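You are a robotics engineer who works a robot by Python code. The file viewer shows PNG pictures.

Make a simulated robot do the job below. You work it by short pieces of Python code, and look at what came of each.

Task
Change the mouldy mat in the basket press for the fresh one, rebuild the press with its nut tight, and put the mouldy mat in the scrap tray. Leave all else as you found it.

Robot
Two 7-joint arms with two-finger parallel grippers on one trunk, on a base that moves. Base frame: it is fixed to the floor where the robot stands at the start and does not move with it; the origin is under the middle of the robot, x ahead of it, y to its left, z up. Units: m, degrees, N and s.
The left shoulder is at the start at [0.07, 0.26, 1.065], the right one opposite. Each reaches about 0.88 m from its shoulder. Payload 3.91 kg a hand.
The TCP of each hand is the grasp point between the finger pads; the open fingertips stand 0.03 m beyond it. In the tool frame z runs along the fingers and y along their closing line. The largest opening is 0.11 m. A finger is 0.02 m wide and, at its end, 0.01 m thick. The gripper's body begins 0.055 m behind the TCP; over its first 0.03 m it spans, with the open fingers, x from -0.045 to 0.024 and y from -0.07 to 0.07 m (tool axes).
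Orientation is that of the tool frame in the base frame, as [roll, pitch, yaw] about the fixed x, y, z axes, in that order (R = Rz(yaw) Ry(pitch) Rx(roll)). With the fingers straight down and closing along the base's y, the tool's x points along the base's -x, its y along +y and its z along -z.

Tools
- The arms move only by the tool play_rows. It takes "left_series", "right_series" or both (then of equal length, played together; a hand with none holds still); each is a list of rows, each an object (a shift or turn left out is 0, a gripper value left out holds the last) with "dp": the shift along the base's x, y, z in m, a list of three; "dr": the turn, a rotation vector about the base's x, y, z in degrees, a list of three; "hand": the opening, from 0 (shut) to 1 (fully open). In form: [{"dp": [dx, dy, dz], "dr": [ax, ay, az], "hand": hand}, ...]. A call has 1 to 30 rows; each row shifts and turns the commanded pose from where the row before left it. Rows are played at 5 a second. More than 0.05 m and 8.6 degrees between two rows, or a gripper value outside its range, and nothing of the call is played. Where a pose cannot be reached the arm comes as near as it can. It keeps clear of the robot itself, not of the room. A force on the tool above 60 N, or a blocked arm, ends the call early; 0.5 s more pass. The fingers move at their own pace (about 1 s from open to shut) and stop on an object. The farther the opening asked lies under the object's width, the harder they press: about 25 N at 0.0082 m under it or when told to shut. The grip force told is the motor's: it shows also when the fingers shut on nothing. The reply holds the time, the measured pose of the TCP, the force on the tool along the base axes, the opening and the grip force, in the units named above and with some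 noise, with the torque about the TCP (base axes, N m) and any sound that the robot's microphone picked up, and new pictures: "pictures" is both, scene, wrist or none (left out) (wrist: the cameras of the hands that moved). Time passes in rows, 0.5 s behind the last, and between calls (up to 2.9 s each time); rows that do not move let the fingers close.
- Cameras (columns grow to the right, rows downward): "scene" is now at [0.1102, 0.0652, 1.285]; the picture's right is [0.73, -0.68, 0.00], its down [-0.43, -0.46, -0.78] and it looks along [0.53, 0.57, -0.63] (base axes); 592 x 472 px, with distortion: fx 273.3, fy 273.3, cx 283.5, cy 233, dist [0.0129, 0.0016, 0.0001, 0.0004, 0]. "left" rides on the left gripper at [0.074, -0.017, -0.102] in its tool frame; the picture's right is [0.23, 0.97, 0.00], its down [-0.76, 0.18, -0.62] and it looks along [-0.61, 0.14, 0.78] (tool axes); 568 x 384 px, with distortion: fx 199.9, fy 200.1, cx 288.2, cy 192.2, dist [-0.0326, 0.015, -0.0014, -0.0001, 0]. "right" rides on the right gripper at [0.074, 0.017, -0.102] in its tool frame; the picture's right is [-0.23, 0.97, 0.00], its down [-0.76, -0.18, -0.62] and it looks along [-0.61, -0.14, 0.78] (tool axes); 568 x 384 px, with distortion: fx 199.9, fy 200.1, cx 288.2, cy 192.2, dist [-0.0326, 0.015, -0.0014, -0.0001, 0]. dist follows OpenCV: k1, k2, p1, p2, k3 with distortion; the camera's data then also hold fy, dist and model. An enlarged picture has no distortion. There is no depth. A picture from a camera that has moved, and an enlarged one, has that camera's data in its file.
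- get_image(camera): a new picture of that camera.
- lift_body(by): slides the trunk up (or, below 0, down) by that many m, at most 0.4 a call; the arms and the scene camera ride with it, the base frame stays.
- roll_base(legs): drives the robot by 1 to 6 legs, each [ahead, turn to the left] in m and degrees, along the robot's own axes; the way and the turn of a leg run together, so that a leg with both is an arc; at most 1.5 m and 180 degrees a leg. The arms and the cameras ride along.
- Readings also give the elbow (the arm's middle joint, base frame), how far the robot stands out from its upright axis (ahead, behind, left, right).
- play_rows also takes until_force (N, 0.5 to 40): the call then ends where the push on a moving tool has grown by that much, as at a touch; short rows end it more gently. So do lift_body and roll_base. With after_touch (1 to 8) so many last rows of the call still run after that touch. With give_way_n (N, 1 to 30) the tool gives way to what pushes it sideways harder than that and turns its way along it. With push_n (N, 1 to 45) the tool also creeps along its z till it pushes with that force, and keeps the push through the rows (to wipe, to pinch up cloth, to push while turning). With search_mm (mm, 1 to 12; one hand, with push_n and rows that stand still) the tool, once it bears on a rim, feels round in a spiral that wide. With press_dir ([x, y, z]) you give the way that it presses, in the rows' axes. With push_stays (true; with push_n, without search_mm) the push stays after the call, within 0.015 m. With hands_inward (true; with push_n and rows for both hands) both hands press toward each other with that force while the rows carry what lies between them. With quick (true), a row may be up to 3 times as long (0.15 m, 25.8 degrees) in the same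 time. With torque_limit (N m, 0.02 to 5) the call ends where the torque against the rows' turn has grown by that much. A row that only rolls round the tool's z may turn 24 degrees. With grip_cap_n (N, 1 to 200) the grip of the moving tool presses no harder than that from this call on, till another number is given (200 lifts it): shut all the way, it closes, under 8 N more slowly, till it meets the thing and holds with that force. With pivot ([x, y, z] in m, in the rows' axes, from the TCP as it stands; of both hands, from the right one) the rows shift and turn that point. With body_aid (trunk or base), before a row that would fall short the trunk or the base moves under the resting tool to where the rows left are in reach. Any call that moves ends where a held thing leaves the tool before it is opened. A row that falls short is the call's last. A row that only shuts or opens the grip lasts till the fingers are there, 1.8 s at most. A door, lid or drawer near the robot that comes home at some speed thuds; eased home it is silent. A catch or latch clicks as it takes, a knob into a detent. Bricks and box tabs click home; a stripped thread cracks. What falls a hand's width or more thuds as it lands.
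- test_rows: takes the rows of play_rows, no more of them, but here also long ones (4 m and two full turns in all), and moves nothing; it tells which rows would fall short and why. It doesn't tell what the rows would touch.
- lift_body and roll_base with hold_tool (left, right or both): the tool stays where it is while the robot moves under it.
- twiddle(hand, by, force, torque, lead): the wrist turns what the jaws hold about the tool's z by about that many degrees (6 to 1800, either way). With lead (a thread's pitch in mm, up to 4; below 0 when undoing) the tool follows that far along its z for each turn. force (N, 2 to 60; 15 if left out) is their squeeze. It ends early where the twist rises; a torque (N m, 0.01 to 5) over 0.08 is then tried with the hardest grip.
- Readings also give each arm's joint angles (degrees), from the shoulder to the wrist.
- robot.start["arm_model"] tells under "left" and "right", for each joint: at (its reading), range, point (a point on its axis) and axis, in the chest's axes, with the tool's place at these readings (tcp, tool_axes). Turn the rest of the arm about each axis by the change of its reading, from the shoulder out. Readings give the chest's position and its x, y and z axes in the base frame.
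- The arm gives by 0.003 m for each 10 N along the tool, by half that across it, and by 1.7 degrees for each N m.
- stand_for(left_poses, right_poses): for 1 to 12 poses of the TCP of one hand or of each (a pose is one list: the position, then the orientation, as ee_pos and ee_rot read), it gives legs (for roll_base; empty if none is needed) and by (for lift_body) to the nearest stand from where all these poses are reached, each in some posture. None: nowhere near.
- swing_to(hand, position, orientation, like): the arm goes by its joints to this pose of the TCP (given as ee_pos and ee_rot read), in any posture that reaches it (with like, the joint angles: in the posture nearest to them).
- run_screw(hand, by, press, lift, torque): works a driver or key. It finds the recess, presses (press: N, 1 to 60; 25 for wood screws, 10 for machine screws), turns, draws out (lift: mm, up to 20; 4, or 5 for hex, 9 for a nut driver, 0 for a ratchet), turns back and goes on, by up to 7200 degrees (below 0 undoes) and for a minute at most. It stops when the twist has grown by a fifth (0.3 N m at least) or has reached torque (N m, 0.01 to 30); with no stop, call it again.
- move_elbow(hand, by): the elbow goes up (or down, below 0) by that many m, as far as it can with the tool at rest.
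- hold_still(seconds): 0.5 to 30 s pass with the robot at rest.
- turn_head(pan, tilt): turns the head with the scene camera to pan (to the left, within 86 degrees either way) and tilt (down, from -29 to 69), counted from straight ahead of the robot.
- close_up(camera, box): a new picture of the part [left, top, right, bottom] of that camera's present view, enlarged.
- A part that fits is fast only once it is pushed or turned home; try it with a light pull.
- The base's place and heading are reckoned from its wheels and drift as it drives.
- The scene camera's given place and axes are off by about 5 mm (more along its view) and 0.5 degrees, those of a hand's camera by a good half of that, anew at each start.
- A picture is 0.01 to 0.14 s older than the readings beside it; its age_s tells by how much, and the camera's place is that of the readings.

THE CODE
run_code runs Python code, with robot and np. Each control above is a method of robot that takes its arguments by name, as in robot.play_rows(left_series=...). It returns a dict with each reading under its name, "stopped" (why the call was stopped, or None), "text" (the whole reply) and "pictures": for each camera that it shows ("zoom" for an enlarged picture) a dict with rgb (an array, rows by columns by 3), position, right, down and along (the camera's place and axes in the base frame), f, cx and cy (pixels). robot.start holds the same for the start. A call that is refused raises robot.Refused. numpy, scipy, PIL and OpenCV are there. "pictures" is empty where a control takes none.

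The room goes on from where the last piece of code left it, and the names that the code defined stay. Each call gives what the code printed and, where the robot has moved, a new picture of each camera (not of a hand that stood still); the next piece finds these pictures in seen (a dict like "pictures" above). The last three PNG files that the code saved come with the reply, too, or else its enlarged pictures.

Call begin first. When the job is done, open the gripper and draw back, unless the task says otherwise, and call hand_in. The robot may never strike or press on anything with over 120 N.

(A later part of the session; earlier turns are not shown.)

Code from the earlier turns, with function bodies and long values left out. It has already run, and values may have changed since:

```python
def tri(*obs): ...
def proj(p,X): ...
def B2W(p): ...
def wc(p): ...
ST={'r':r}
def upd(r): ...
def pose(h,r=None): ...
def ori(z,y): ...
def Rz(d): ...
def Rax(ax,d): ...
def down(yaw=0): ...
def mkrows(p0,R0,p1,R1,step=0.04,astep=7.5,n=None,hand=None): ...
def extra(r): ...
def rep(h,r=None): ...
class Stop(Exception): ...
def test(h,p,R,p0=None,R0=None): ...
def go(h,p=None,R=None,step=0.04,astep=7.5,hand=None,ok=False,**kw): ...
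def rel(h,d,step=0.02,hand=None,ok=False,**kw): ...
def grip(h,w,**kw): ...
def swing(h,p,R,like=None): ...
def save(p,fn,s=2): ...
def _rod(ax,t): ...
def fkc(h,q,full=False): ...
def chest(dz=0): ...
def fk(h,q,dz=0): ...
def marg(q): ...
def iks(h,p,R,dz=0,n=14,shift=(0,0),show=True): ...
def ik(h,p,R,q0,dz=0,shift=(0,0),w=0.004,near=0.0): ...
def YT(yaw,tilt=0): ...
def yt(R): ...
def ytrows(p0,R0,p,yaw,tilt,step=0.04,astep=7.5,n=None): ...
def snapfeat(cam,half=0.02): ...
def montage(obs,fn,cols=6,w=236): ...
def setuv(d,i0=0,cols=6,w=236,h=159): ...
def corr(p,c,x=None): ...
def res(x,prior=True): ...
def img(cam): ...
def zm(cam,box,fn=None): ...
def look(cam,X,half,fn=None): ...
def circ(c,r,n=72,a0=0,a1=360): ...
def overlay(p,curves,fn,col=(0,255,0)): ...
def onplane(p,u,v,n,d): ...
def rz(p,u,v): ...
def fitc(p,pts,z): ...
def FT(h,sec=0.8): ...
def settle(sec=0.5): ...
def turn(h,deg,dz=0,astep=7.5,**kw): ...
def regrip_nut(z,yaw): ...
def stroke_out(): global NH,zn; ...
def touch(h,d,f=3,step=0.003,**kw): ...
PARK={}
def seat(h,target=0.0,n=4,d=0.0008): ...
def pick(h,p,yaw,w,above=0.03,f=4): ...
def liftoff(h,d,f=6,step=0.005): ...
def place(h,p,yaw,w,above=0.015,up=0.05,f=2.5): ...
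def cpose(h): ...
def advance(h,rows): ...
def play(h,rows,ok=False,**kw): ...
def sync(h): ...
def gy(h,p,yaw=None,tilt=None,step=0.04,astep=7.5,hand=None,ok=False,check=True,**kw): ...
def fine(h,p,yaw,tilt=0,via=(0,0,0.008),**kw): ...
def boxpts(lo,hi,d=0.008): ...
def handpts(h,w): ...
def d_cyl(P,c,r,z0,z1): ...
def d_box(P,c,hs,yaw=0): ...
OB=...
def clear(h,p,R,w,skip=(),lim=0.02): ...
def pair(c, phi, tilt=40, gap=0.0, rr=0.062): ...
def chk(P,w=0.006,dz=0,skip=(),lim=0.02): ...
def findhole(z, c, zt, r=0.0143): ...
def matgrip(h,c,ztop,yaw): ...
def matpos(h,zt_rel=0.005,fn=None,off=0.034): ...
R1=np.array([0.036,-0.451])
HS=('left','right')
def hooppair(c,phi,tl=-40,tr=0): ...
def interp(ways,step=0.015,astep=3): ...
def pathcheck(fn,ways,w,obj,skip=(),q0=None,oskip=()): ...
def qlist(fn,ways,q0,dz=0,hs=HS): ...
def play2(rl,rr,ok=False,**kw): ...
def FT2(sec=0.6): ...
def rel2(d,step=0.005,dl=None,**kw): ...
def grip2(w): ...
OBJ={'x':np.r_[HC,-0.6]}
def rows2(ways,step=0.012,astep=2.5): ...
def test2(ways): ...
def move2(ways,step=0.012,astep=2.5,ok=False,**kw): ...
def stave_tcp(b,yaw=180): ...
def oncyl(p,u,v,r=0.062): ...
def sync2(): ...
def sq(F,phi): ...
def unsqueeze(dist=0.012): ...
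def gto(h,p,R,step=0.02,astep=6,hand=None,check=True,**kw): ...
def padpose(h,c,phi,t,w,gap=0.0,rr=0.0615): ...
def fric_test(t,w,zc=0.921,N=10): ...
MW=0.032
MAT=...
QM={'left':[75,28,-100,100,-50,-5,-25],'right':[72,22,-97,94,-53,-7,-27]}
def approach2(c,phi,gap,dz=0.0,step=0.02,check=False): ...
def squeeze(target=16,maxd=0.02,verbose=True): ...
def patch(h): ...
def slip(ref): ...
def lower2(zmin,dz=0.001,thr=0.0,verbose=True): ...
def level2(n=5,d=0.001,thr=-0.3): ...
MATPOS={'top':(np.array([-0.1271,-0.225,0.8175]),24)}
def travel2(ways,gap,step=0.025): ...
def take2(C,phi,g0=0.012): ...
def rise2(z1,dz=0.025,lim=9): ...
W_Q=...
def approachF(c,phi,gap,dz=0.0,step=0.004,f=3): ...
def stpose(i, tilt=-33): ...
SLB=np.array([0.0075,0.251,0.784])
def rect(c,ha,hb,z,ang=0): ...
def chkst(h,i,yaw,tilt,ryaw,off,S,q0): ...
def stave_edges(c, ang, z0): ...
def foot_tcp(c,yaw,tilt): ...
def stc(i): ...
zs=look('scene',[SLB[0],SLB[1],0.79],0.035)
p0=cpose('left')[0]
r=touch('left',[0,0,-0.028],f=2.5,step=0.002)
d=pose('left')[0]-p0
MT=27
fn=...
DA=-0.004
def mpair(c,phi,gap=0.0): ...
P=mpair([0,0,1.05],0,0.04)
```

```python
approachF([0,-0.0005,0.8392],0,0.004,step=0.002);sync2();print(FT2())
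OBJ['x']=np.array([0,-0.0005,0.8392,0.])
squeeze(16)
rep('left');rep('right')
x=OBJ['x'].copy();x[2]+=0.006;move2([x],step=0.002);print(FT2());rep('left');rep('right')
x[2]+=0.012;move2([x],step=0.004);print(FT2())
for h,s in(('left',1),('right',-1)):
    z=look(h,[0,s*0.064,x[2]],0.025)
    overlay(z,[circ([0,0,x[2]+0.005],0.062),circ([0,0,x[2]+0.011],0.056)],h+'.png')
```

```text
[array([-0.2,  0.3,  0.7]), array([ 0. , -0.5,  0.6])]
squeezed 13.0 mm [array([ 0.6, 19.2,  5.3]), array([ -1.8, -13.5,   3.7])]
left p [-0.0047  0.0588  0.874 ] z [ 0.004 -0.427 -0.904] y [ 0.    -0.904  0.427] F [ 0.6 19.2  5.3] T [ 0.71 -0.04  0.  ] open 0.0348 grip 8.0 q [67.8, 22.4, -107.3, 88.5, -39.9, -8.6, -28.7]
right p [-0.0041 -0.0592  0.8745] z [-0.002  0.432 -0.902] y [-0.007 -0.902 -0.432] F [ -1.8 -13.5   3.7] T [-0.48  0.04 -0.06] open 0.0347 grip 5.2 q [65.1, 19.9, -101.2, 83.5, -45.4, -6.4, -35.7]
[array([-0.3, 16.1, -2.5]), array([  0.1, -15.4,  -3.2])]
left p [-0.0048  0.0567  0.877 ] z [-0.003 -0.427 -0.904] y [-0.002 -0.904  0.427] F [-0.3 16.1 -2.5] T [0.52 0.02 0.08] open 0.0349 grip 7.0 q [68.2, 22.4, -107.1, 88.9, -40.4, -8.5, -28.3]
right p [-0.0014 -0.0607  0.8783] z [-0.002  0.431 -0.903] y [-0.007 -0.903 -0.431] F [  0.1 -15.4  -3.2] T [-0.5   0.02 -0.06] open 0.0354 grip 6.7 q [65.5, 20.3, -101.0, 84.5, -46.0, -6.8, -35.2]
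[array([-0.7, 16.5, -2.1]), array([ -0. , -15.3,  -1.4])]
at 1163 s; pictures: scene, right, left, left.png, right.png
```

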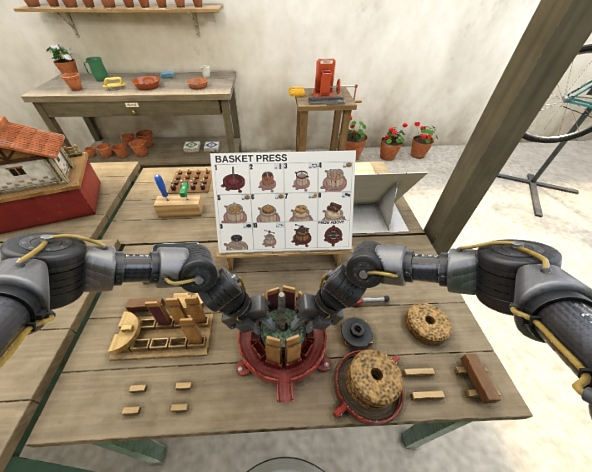

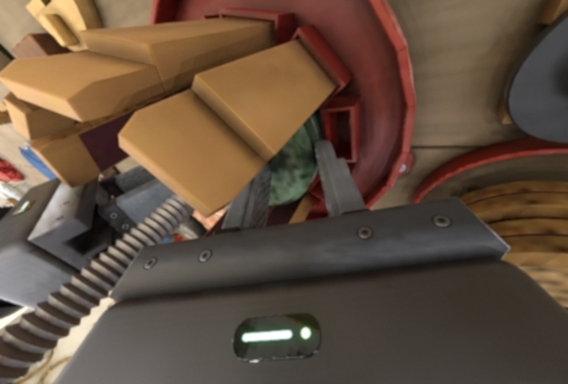

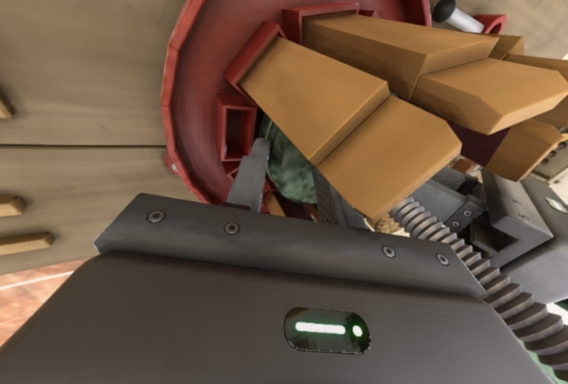

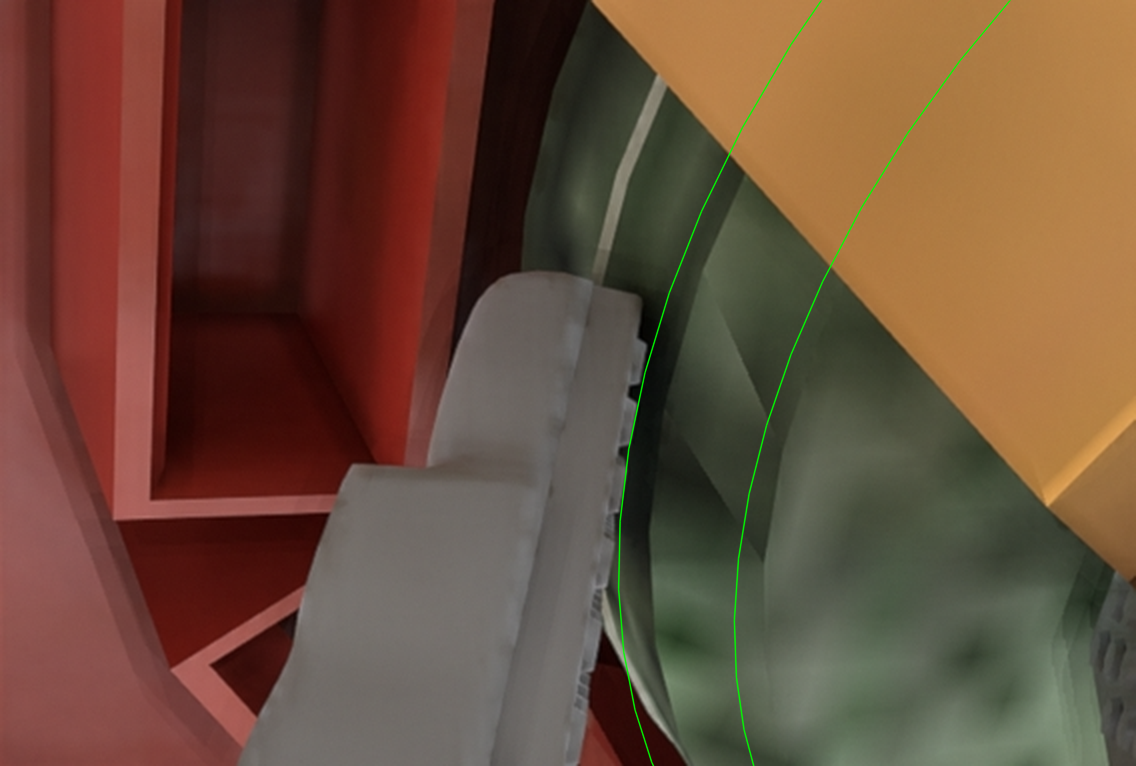

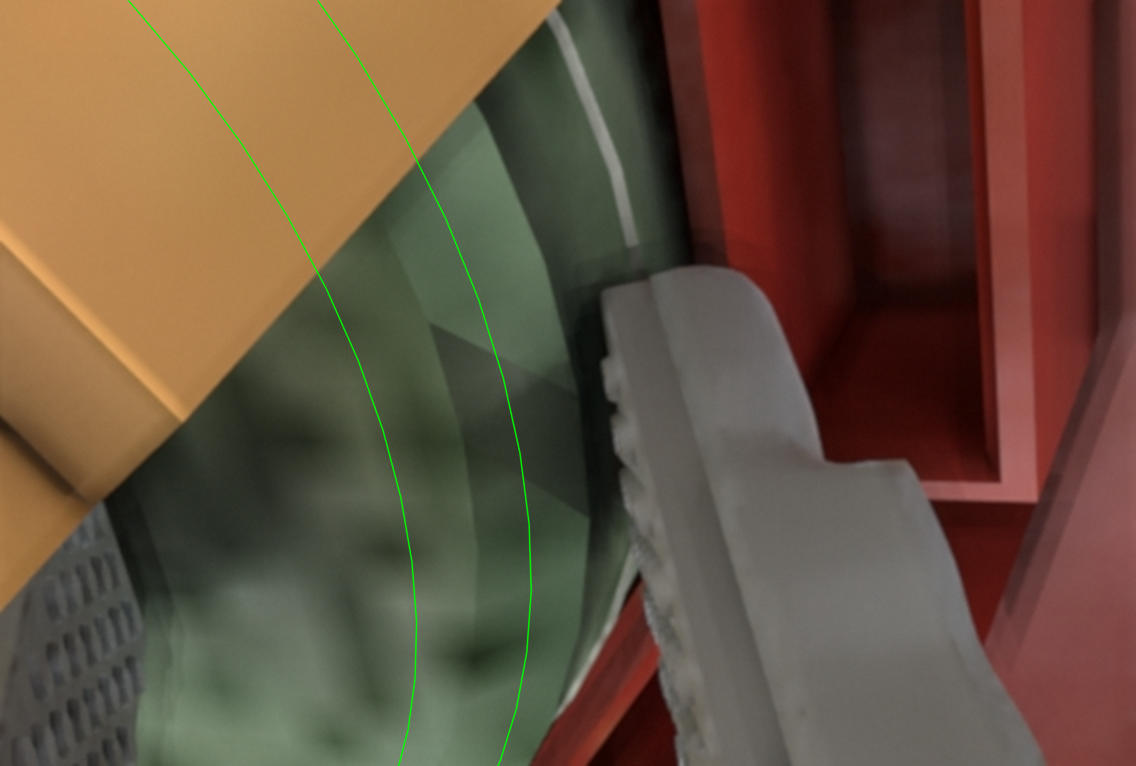

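```python
x=OBJ['x'].copy();x[1]+=0.0012;move2([x]);print(FT2())
rise2(1.0)
print(test2(W_Q[:3]));print(test2(W_Q))
```

```text
[array([-0.1, 15.8, -2.4]), array([ -0.1, -16.2,  -1.2])]
0.8822 [array([-0.4, 14.4, -1.4]), array([  0.3, -14.6,  -2.1])] [-0.1 -0.2 -3.5]
0.9072 [array([-0.4, 17.2, -1.6]), array([  0.5, -17.1,  -2.3])] [ 0.1  0.1 -3.9]
0.9322 [array([ 0.4, 15.5, -1.5]), array([ -0. , -16.1,  -1.6])] [ 0.4 -0.6 -3.1]
0.9572 [array([ 0.2, 15.7, -2. ]), array([  0.5, -15.9,  -1.7])] [ 0.7 -0.2 -3.7]
0.9822 [array([-0.1, 16.3, -1.9]), array([ -0.2, -15.4,  -1.5])] [-0.3  0.9 -3.4]
1.0 [array([ 0.8, 15.6, -2.1]), array([ -0. , -16.1,  -1.5])] [ 0.8 -0.5 -3.6]
every row is in reach
every row is in reach
at 1175 s; pictures: scene, right, left
```

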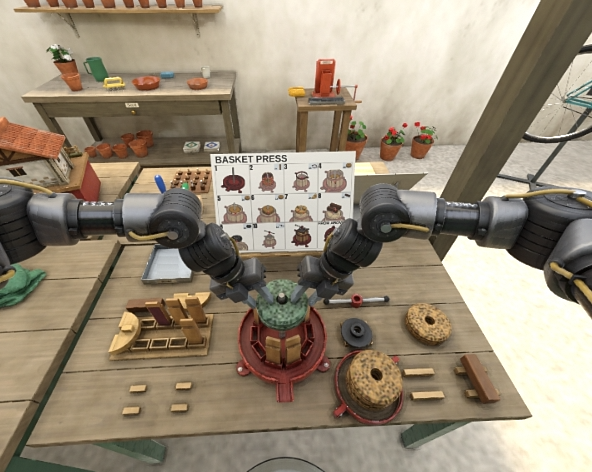

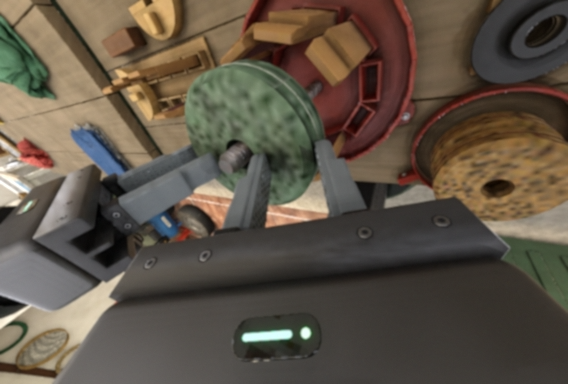

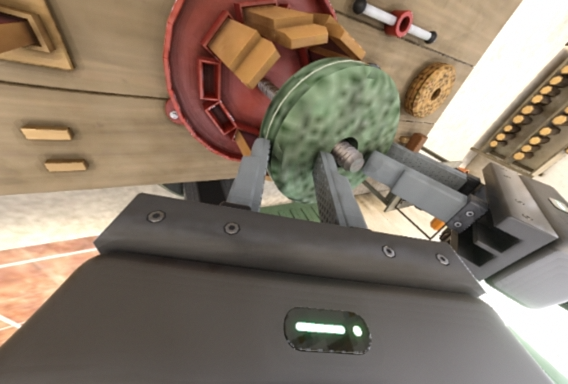

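```python
move2([[0,0.0005,1.07,0]],step=0.008);print(FT2())
for w in W_Q[1:5]:
    move2([w],step=0.009);F=FT2(.5);print(w,F,sq(F,w[3]))
    if min(sq(F,w[3]))<11: raise Stop('low squeeze')
move2([[-0.13,0.269,0.825,-20]],step=0.009);print(FT2())
z=look('scene',[-0.13,0.269,0.80],0.11,'a.png')
```

```text
[array([-1. , 19. , -2.4]), array([  0.5, -17.7,  -2.2])]
[-0.04, 0.13, 1.07, 0] [array([-0.3, 16. , -1.2]), array([  0.7, -17.1,  -1.7])] (np.float64(16.0), np.float64(17.1))
[-0.1, 0.24, 1.04, -6] [array([ 0.8, 18.4, -1.9]), array([ -2. , -19.1,  -2. ])] (np.float64(18.382825645390348), np.float64(19.204425128069325))
[-0.13, 0.269, 0.96, -14] [array([ 4. , 19.8, -2.1]), array([ -4.6, -19.1,  -2.1])] (np.float64(20.1795429626634), np.float64(19.645489091630004))
[-0.13, 0.269, 0.9, -20] [array([ 6. , 17.8, -1.9]), array([ -7. , -17.8,  -2.5])] (np.float64(18.77864950994318), np.float64(19.12066965326885))
[array([ 5.6, 17. , -0.8]), array([ -5.4, -16.1,  -2. ])]
at 1194 s; pictures: scene, right, left, a.png
```

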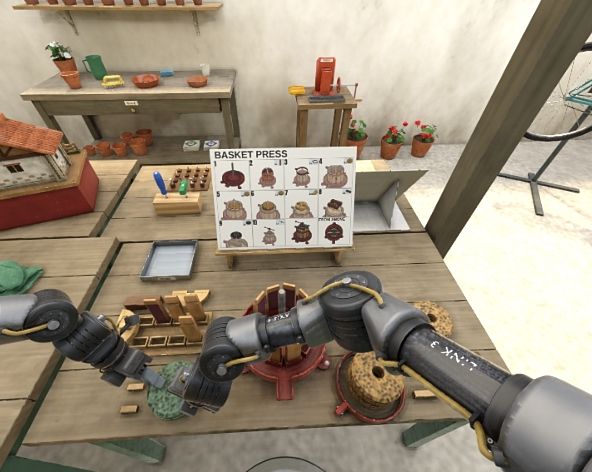

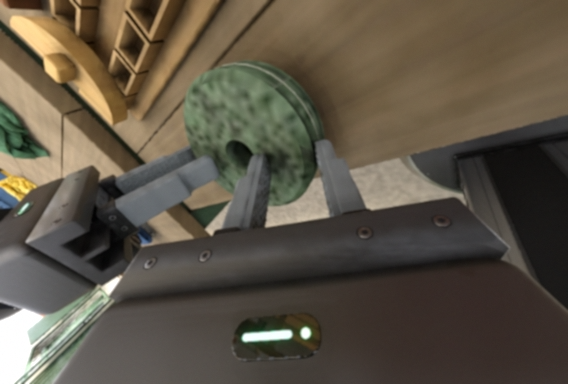

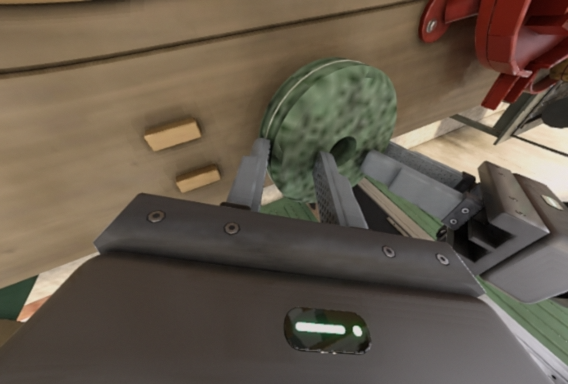

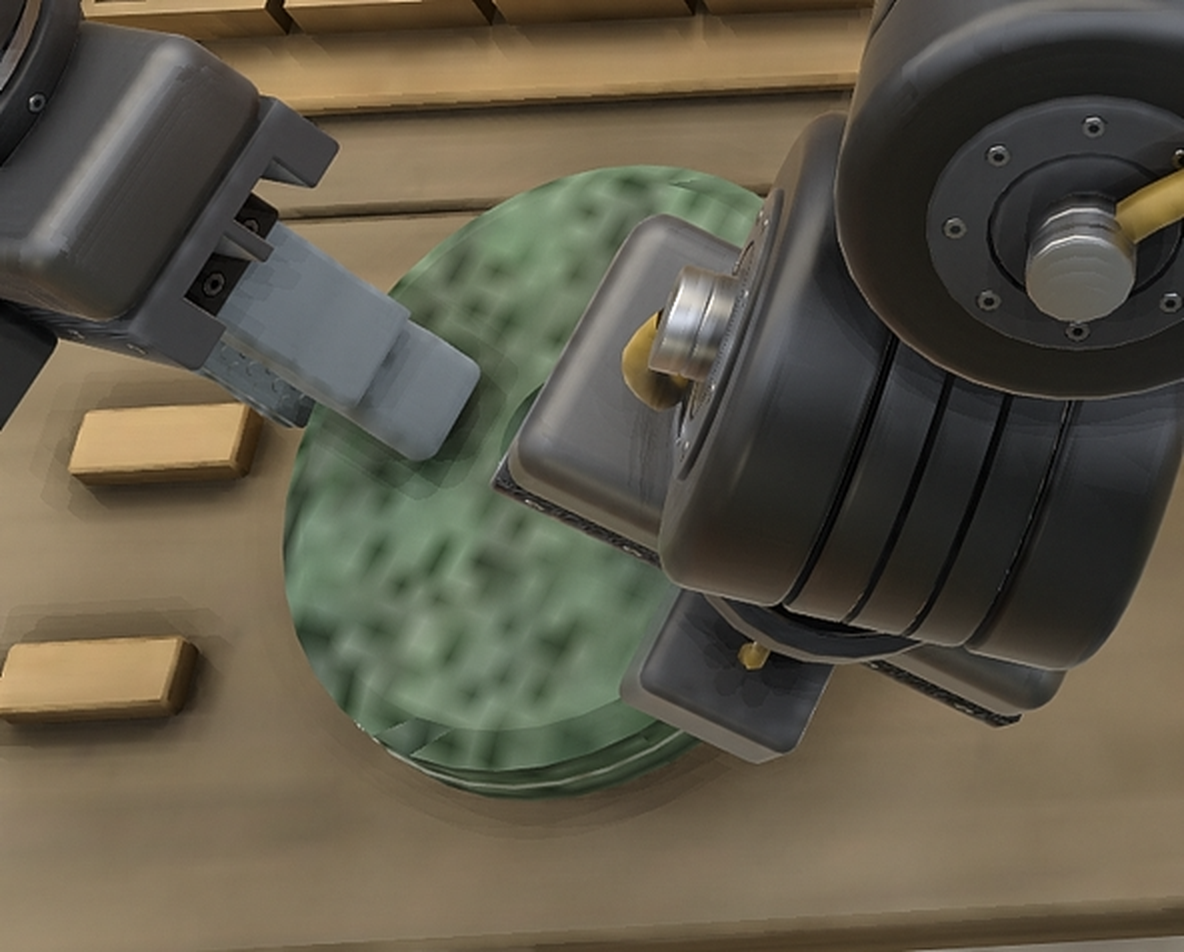

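```python
move2([[-0.13,0.269,0.808,-20]],step=0.004)
lower2(0.792)
level2()
unsqueeze(0.018);print(FT2())
rel2(np.array([0,0,0.06]),step=0.012)
def hole2(c,zt):
    o=[]
    for h in HS:
        z=look(h,[c[0],c[1],zt],0.03);x,s=findhole(z,c,zt);o.append((z,*proj(z,x)[0]));print(h,x,s)
    X,e=tri(*o);print('tri',X,e);return X
X=hole2([-0.13,0.269],0.811)
```

```text
[(0.808, -3.5), (0.807, -3.8), (0.806, -4.6), (0.805, -3.3), (0.804, -0.1), (0.803, 1.6)] [array([ 5.3, 17.1, -0.1]), array([ -5.6, -16.5,   1.7])]
level 0 [array([ 5.1, 16.8,  0.8]), array([ -6.2, -16.5,   2. ])]
[array([-0.2,  0.3, -0.2]), array([-0.1,  0.6, -0.2])]
left [-0.1288  0.2682  0.811 ] 14.883518
right [-0.1296  0.2688  0.811 ] 14.744962
tri [-0.1292  0.2684  0.8112] [0.0004, 0.0004]
at 1207 s; pictures: scene, right, left, 1751_zoom.png, 1753_zoom.png
```

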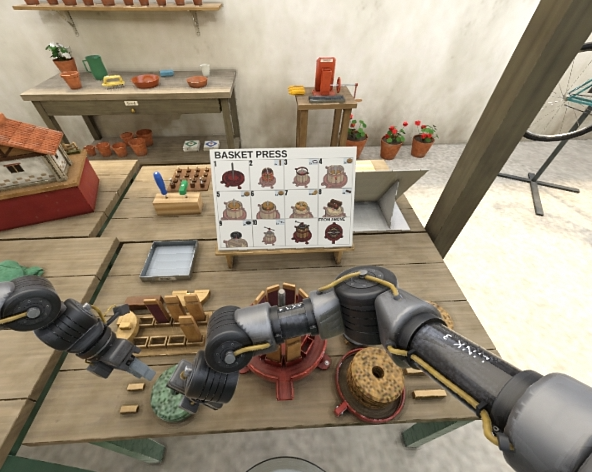

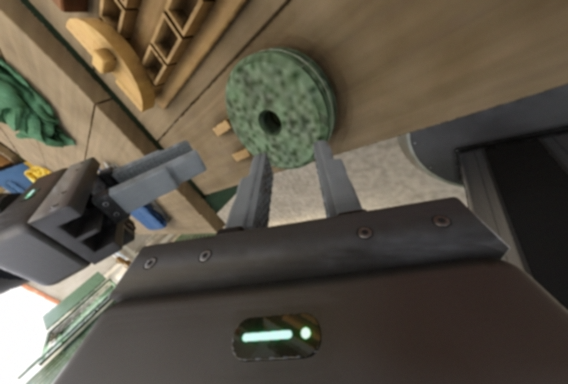

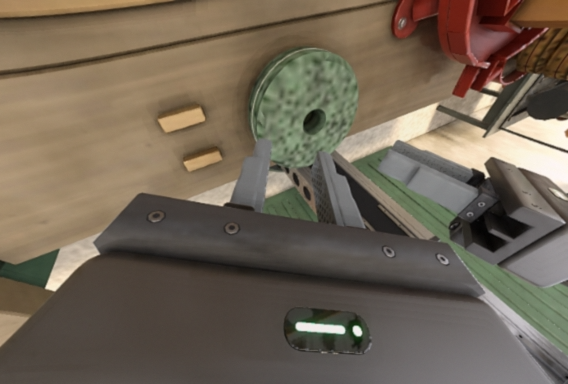

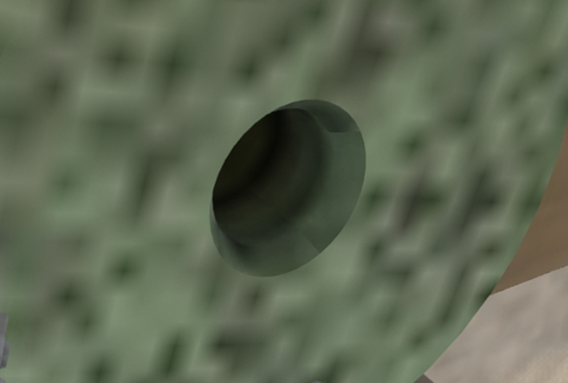

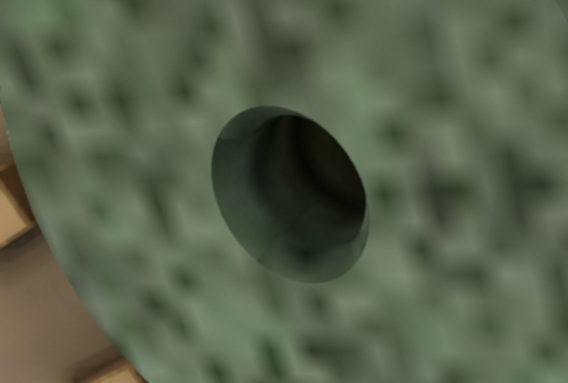

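```python
MATPOS['mouldy']=(X,-20)
OB['mouldy']=lambda P:d_cyl(P,[-0.129,0.268],0.062,0.76,0.811)
travel2([[-0.13,0.269,0.96,-14],[-0.10,0.24,1.04,-6],[-0.04,0.13,1.07,0],[0,0,1.07,0]],0.012)
approach2([0,0,1.08],0,0.08);sync2()
print(PARK['fresh'][0],yt(PARK['fresh'][1]),R1)
z=look('scene',[0,0,0.86],0.12,'a.png')
z=look('scene',[0.036,-0.451,0.798],0.09,'b.png');print(findhole(z,[0.036,-0.451],0.798))
```

```text
[ 0.0355 -0.485   0.7916] (np.float64(270.1996509329091), np.float64(-0.10000121847524661)) [ 0.036 -0.451]
(array([ 0.0334, -0.449 ,  0.798 ]), np.float32(15.0))
at 1215 s; pictures: scene, right, left, a.png, b.png
```

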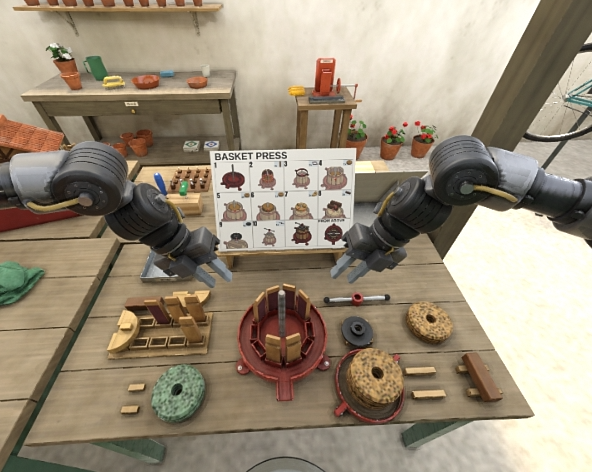

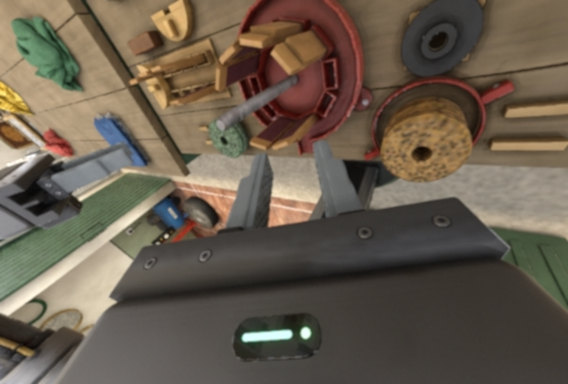

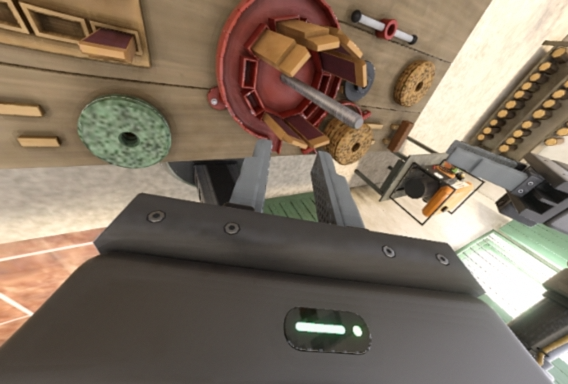

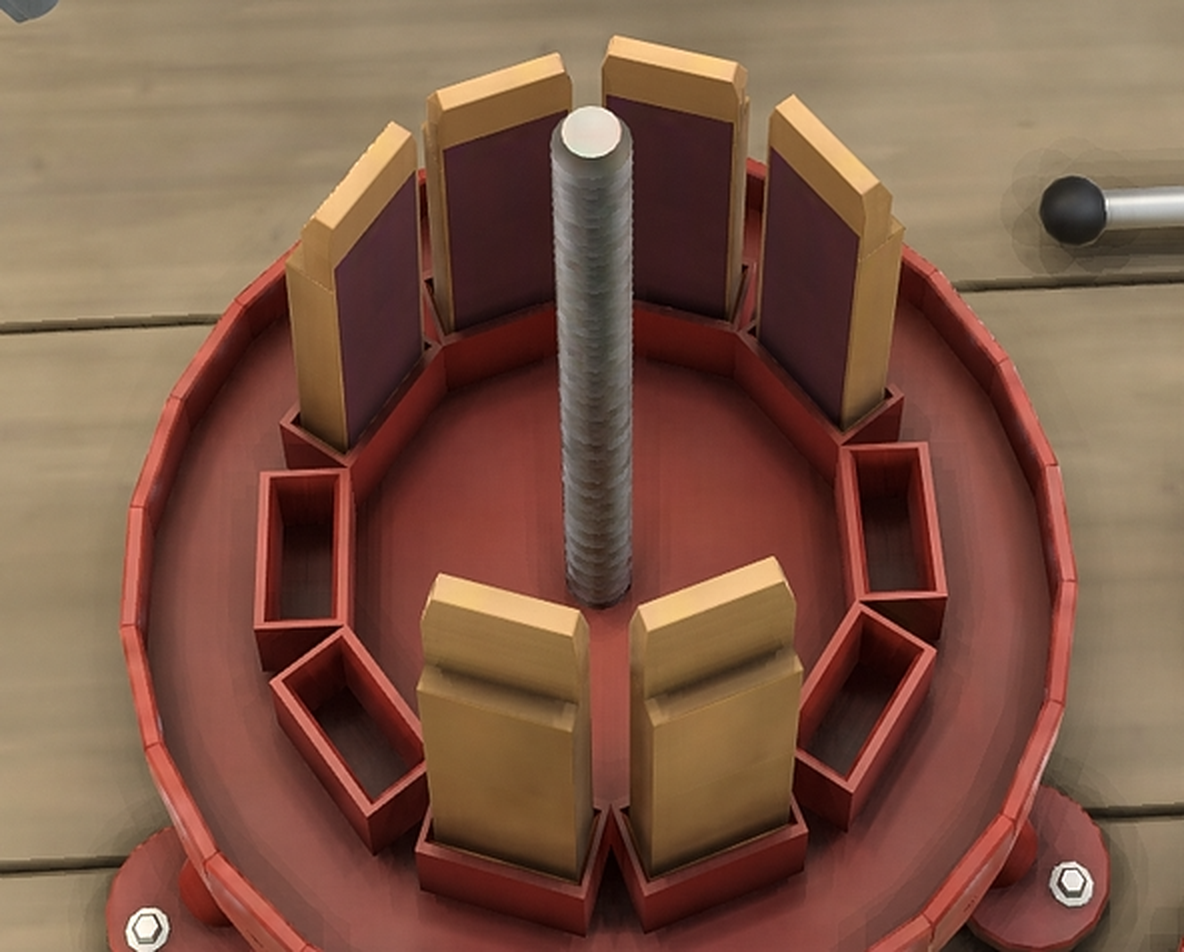

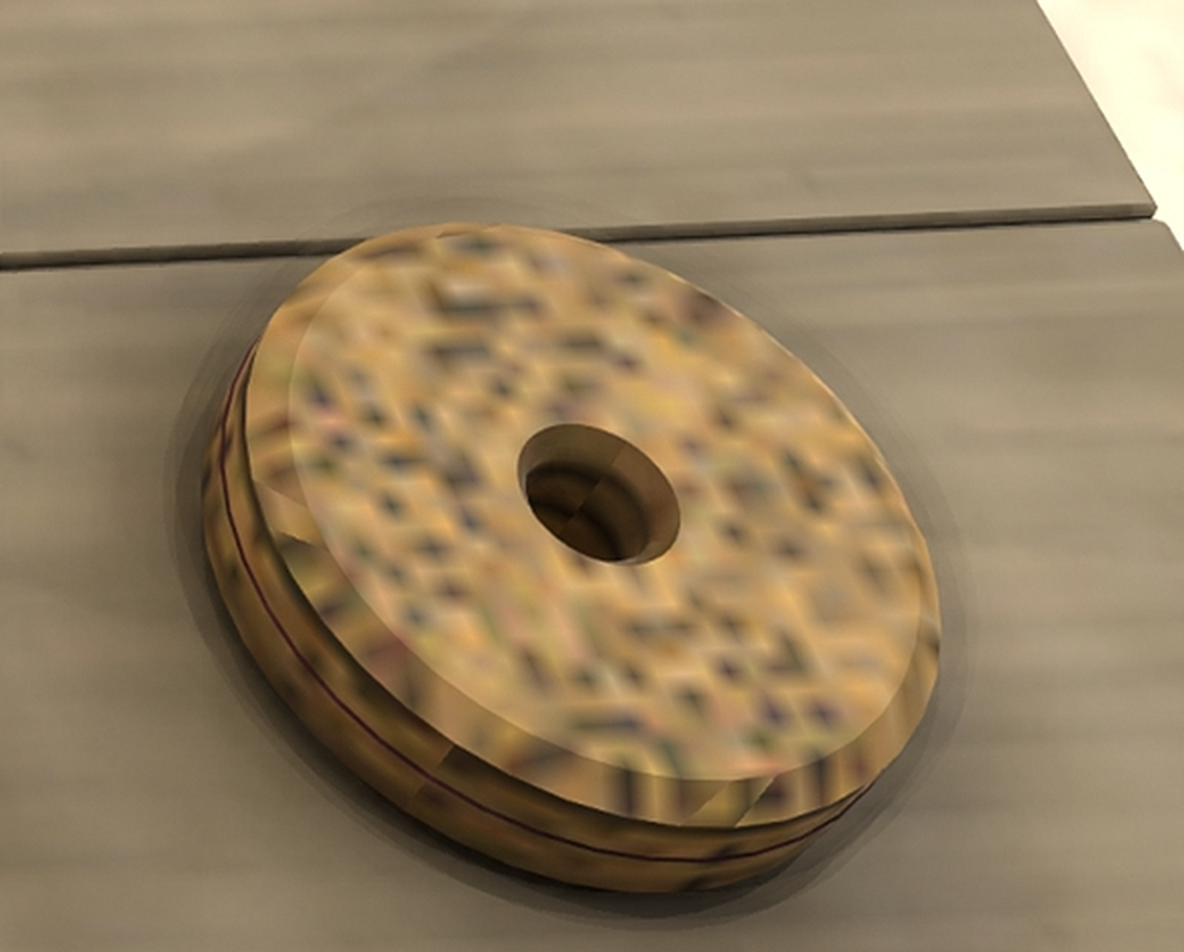

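```python
for p,yaw in(([0.035,-0.494,0.793],270),([-0.125,-0.26,0.8925],264),([-0.125,-0.26,0.95],264)):
    q,e=ik('right',p,YT(yaw),ST['r']['right_joint angles']);print(q.round(0),marg(q),e,clear('right',np.array(p),YT(yaw),0.11,skip=('fresh','hoop')))
gto('left',*padpose('left',[-0.05,0.16,1.08],0,27,MW,0.05),step=0.03)
gto('right',[-0.02,-0.30,1.08],YT(200,0),step=0.03)
gy('right',[0.035,-0.494,0.93],270,0,step=0.03,hand=0.11)
fine('right',[0.035,-0.494,0.838],270,0)
z=look('right',[0.035,-0.45,0.798],0.03);cF,s=findhole(z,[0.035,-0.45],0.7985);print(cF,s)
```

```text
[  68.   35. -126.   46.  -40.   16. -157.] 14.529160793506719 5.998999939896978e-05 [(0.003, 'fing', 'table')]
[  74.   38. -115.  116.  -63.  -26. -101.] 20.614526930088438 2.878856909234158e-05 []
[  85.   37. -119.  125.  -65.  -21.  -93.] 19.056781792644486 4.310026788373621e-05 []
[ 0.0362 -0.451   0.7985] 15.0
at 1227 s; pictures: scene, right, left, 1785_zoom.png
```

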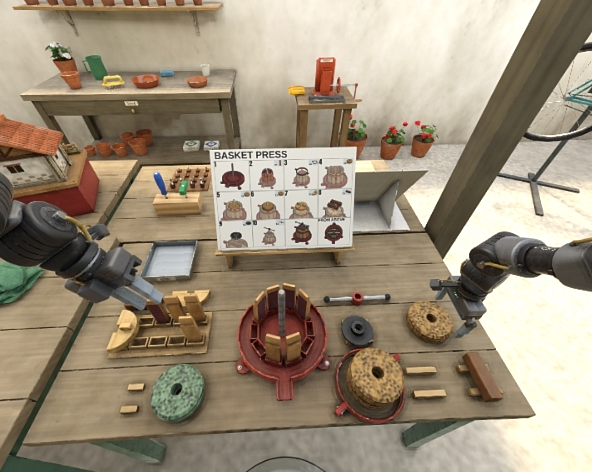

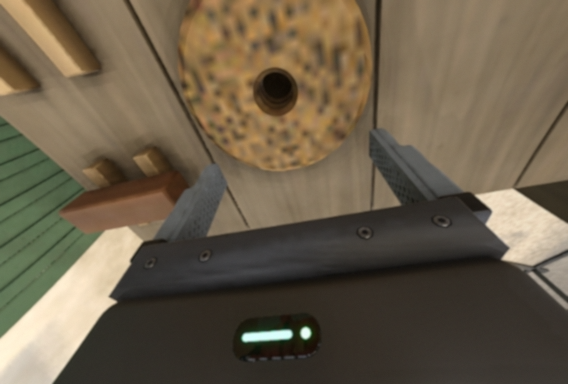

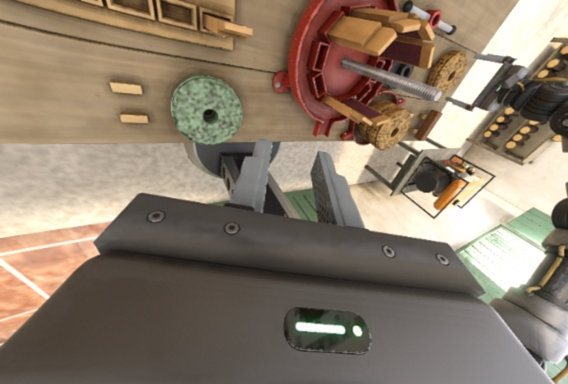

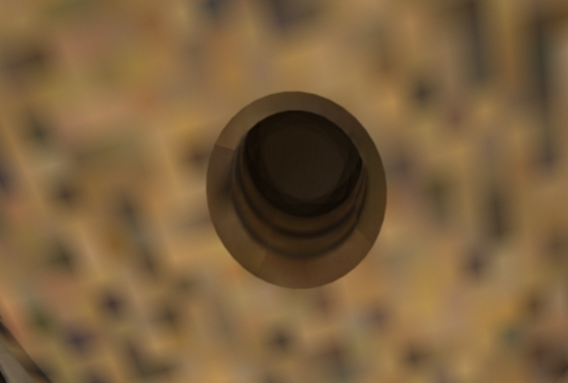

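```python
def matgrip(h,c,ztop,yaw,off=0.0335):
    x=YT(yaw)[:,0];c=np.array([c[0],c[1],0.])
    fine(h,c-0.045*x+[0,0,ztop+0.04],yaw,0,hand=0.11)
    r=touch(h,[0,0,-0.045],f=4,step=0.005)
    if r['stopped']: rep(h);raise Stop('touched on the way down')
    settle();sync(h);gy(h,c-0.045*x+[0,0,ztop-0.005],yaw,0,check=False)
    rel(h,(0.045-off)*x,step=0.0015);print('pushed',FT(h,.5)[0].round(1))
    for w in(0.106,0.103,0.099): grip(h,w)
    F,T=FT(h,.5);r=ST['r'];print('mat grip',pose(h)[0],r[h+'_opening'],r[h+'_finger_force'],F.round(1),T.round(2))
    if r[h+'_opening']<0.107 or r[h+'_finger_force']<20: raise Stop('poor grip')
matgrip('right',cF,0.7985,270)
rel('right',[0,0,0.012],step=0.003);F,T=FT('right',1.0);print(F.round(1),T.round(2))
print(matpos('right'))
settle(3);print(matpos('right'))
```

```text
pushed [-2.1 -0.9 -0.4]
mat grip [ 0.0366 -0.4841  0.7932] 0.1093 24.4 [-0.9  0.9  0.1] [-0.08  0.04  0.02]
[-0.1  0.3 -3.8] [-0.15  0.01  0.01]
(array([ 0.0364, -0.4507,  0.8108]), 15.0, array([ 0.033 , -0.0004, -0.005 ]), 0.1093)
(array([ 0.0362, -0.451 ,  0.8096]), 15.0, array([ 0.0324, -0.0002, -0.005 ]), 0.1093)
at 1243 s; pictures: scene, right, 1807_zoom.png, 1810_zoom.png
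```

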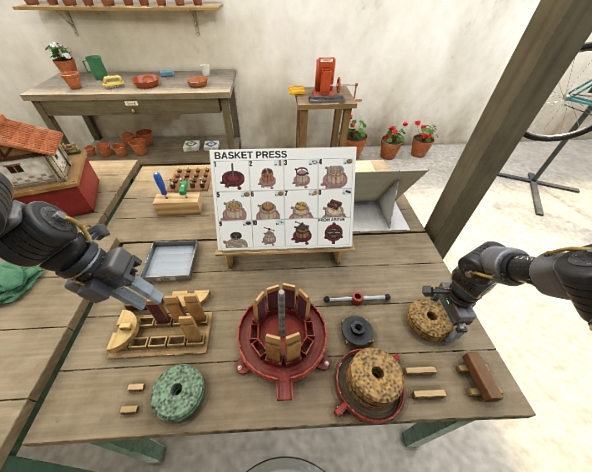

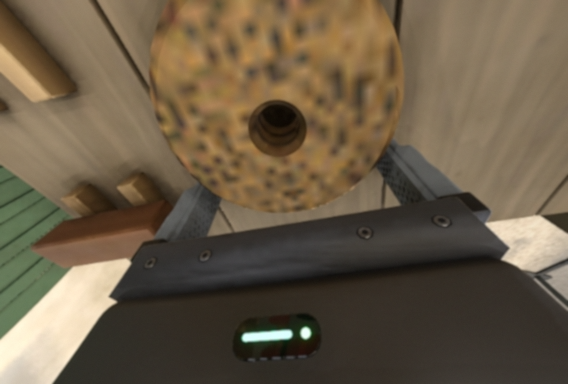

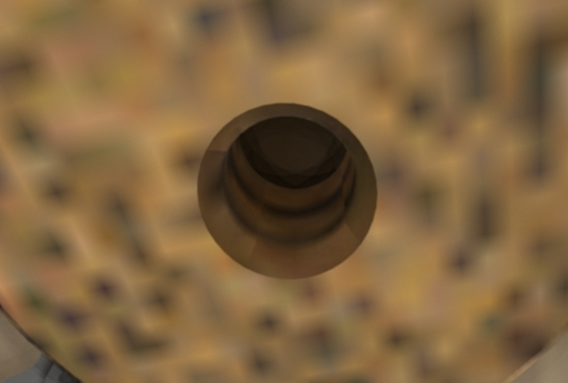

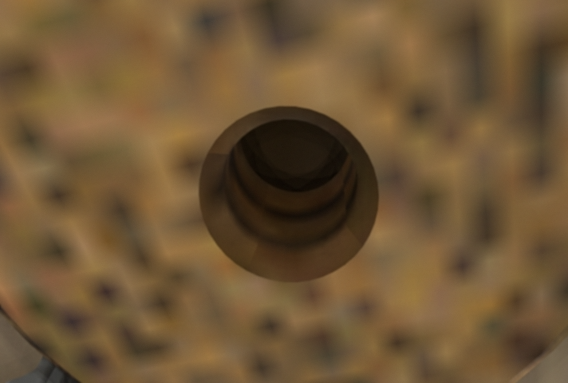

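```python
gy('right',[0.02,-0.47,0.85],270,0,step=0.01)
gy('right',[-0.05,-0.40,0.915],268,0,step=0.01)
xx=YT(264)[:,0];T=np.array([-0.128,-0.2258,0.8925])-0.033*xx
gy('right',T+[0,0,0.022],264,0,step=0.01)
print(matpos('right'))
fine('right',T+[0,0,0.008],264,0,via=(0,0,0.006))
r=touch('right',[0,0,-0.014],f=2.5,step=0.002);print(r['stopped'],pose('right')[0]-T)
if not r['stopped']: raise Stop('no touch')
print(seat('right'),pose('right')[0]-T)
```

```text
(array([-0.1261, -0.2212,  0.919 ]), 15.0, array([ 0.0357,  0.0008, -0.005 ]), 0.1093)
stopped in row 5 (right hand): the force on the tool changed by as much as was asked; the commanded pose now lies on the row's line, as far along as the tool got [-0.0005  0.0006  0.0017]
[ 0.252  -0.8225  0.9   ] [-0.      0.0015  0.0015]
at 1259 s; pictures: scene, right, 1819_zoom.png
```

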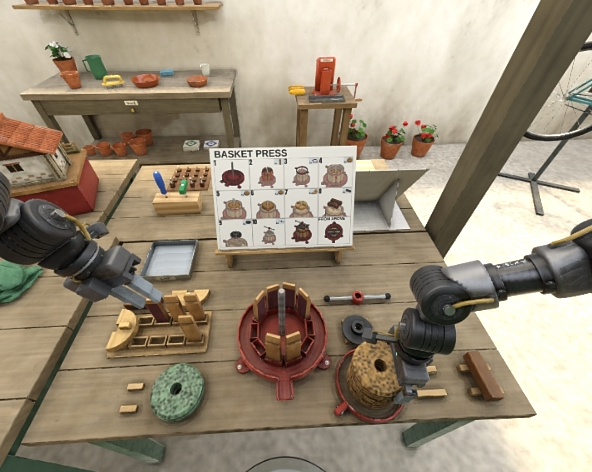

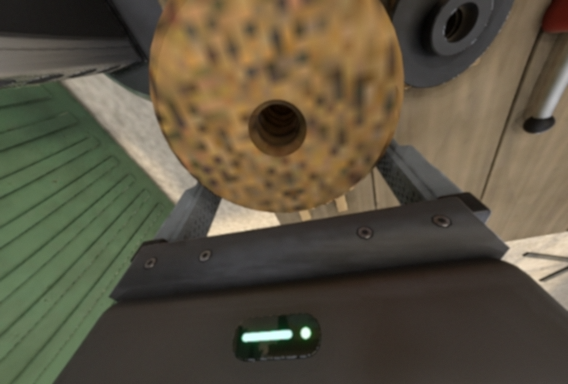

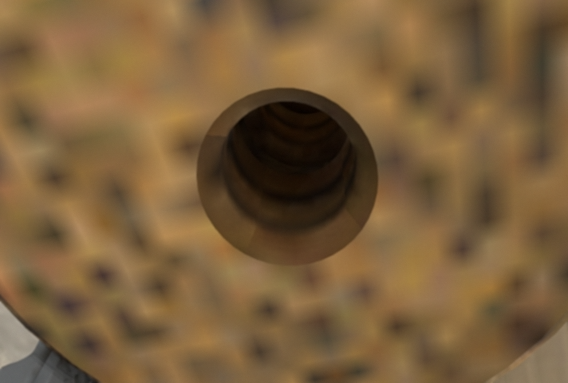

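```python
grip('right',0.11);rel('right',-0.012*xx,step=0.003);rel('right',[0,0,0.06],step=0.012)
z=look('right',[-0.128,-0.225,0.8975],0.03);print(findhole(z,[-0.127,-0.223],0.8975))
P=mpair([-0.127,-0.224,0.97],24,0.03)
gy('right',[-0.11,-0.32,1.01],235,0,step=0.02,hand=MW)
gto('right',*P['right'],step=0.02)
for w in ([0,0,1.07,0],[-0.04,-0.13,1.068,0],[-0.10,-0.21,1.03,8],[-0.127,-0.224,0.97,24]):
    gto('left',*mpair(w[:3],w[3],0.03)['left'],step=0.025)
sync2()
approach2([-0.127,-0.224,0.935],24,0.014);sync2()
XF=hole2([-0.127,-0.223],0.8975)
```

```text
(array([-0.127 , -0.2218,  0.8975]), np.float32(15.0))
left [-0.1278 -0.2234  0.8975] 15.0
right [-0.1292 -0.2196  0.8975] 14.881718
tri [-0.1276 -0.2211  0.8998] [0.0001, 0.0001]
at 1275 s; pictures: scene, right, left, 1839_zoom.png, 1856_zoom.png, 1858_zoom.png
```

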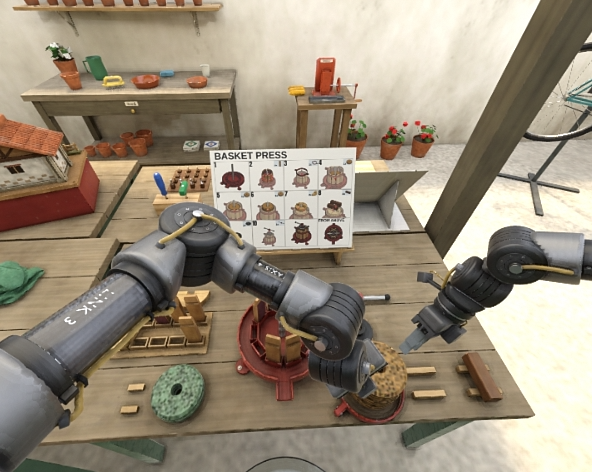

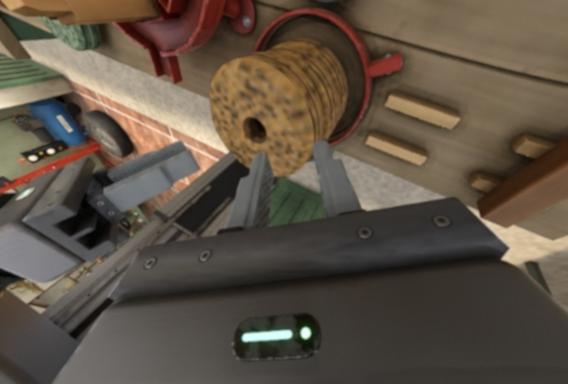

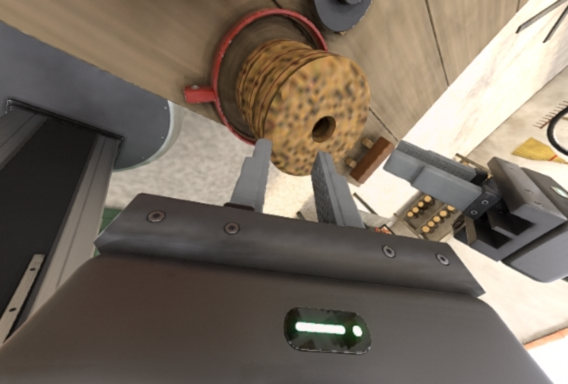

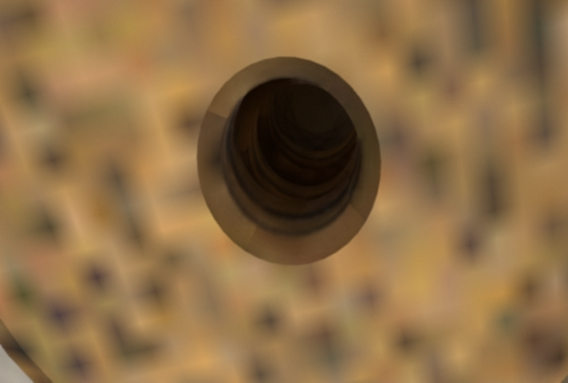

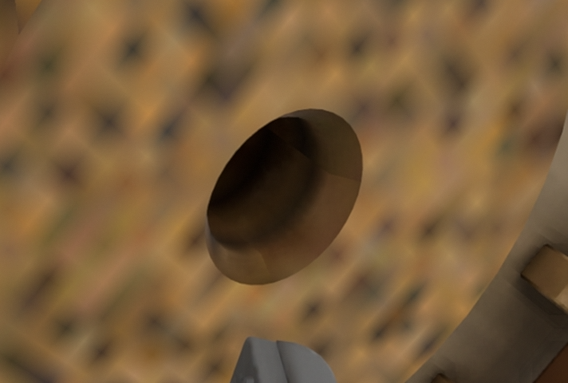

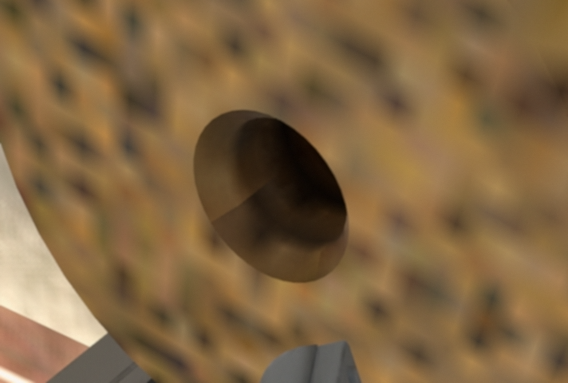

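```python
take2([XF[0],XF[1],0.8885],24)
rep('left');rep('right')
x=OBJ['x'].copy();x[2]+=0.006;move2([x],step=0.002);print(FT2());rep('left');rep('right')
x[2]+=0.012;move2([x],step=0.004);print(FT2())
W_back=[[-0.125,-0.224,0.96,18],[-0.10,-0.21,1.03,8],[-0.04,-0.13,1.07,0],[0,0,1.07,0]]
print(test2(W_back))
```

```text
[array([0.3, 0.4, 0. ]), array([ 0. ,  0.1, -0.1])]
[array([-0.3,  0.7, -0.1]), array([ 0.3,  0.1, -1.8])]
squeezed 10.5 mm [array([-5. , 14.4,  3. ]), array([  4.9, -15.3,   3.7])]
left p [-0.1547 -0.1693  0.9219] z [ 0.181 -0.396 -0.9  ] y [ 0.363 -0.824  0.435] F [-5.  14.4  3. ] T [0.51 0.18 0.05] open 0.0348 grip 6.9 q [71.5, -14.7, -112.3, 95.6, -53.0, -37.4, 37.2]
right p [-0.1064 -0.2775  0.9239] z [-0.175  0.399 -0.9  ] y [ 0.362 -0.824 -0.435] F [  4.9 -15.3   3.7] T [-0.47 -0.17 -0.06] open 0.0344 grip 6.2 q [78.3, 50.7, -115.0, 107.4, -47.5, 6.3, -63.5]
[array([-5.3, 10.9, -2.3]), array([ 4.1, -9.9,  2.8])]
left p [-0.1544 -0.1701  0.9275] z [ 0.18  -0.4   -0.899] y [ 0.361 -0.823  0.438] F [-5.3 10.9 -2.3] T [0.35 0.19 0.06] open 0.0347 grip 5.0 q [72.5, -14.9, -112.5, 96.4, -52.8, -37.1, 38.2]
right p [-0.1052 -0.2759  0.9296] z [-0.176  0.405 -0.897] y [ 0.361 -0.821 -0.442] F [ 4.1 -9.9  2.8] T [-0.39 -0.18 -0.04] open 0.0336 grip 4.4 q [79.1, 51.1, -114.6, 108.4, -47.9, 6.6, -63.0]
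[array([0.3, 0.9, 0.4]), array([-0.7, -0.3, -0.8])]
every row is in reach
at 1291 s; pictures: scene, right, left
```

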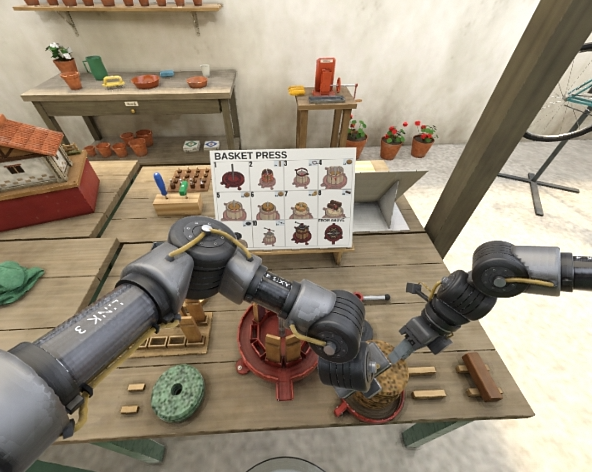

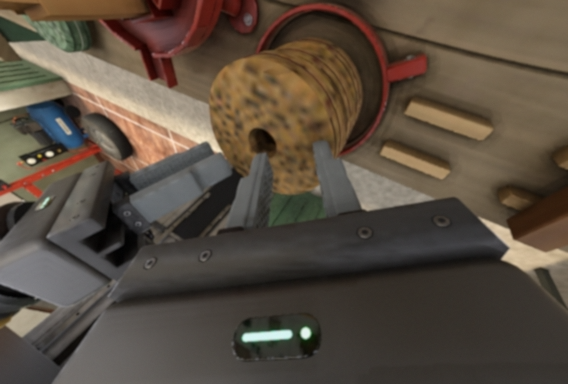

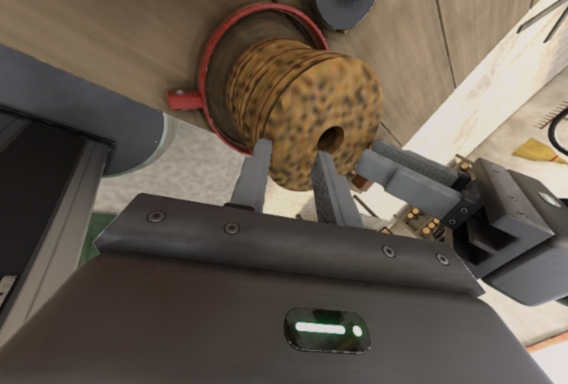

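```python
approach2([XF[0],XF[1],0.912],24,0.012,step=0.005);MW=0.038
approach2([XF[0],XF[1],0.935],24,0.014,step=0.008);sync2()
XF2=hole2(XF,0.8985)
z=look('scene',[-0.127,-0.224,0.84],0.11,'a.png')
for h,s in(('left',1),('right',-1)):
    c=np.array([XF2[0],XF2[1],0.]);z=look(h,c+Rz(24)@[0,s*0.06,0.87],0.05)
    overlay(z,[circ(c+[0,0,0.8925],0.062),circ(c+[0,0,0.8985],0.056)],h+'.png')
```

```text
left [-0.1248 -0.2275  0.8985] 15.0
right [-0.1246 -0.2265  0.8985] 14.901847
tri [-0.1246 -0.2268  0.899 ] [0.0003, 0.0003]
at 1294 s; pictures: scene, right, left, a.png, left.png, right.png
```

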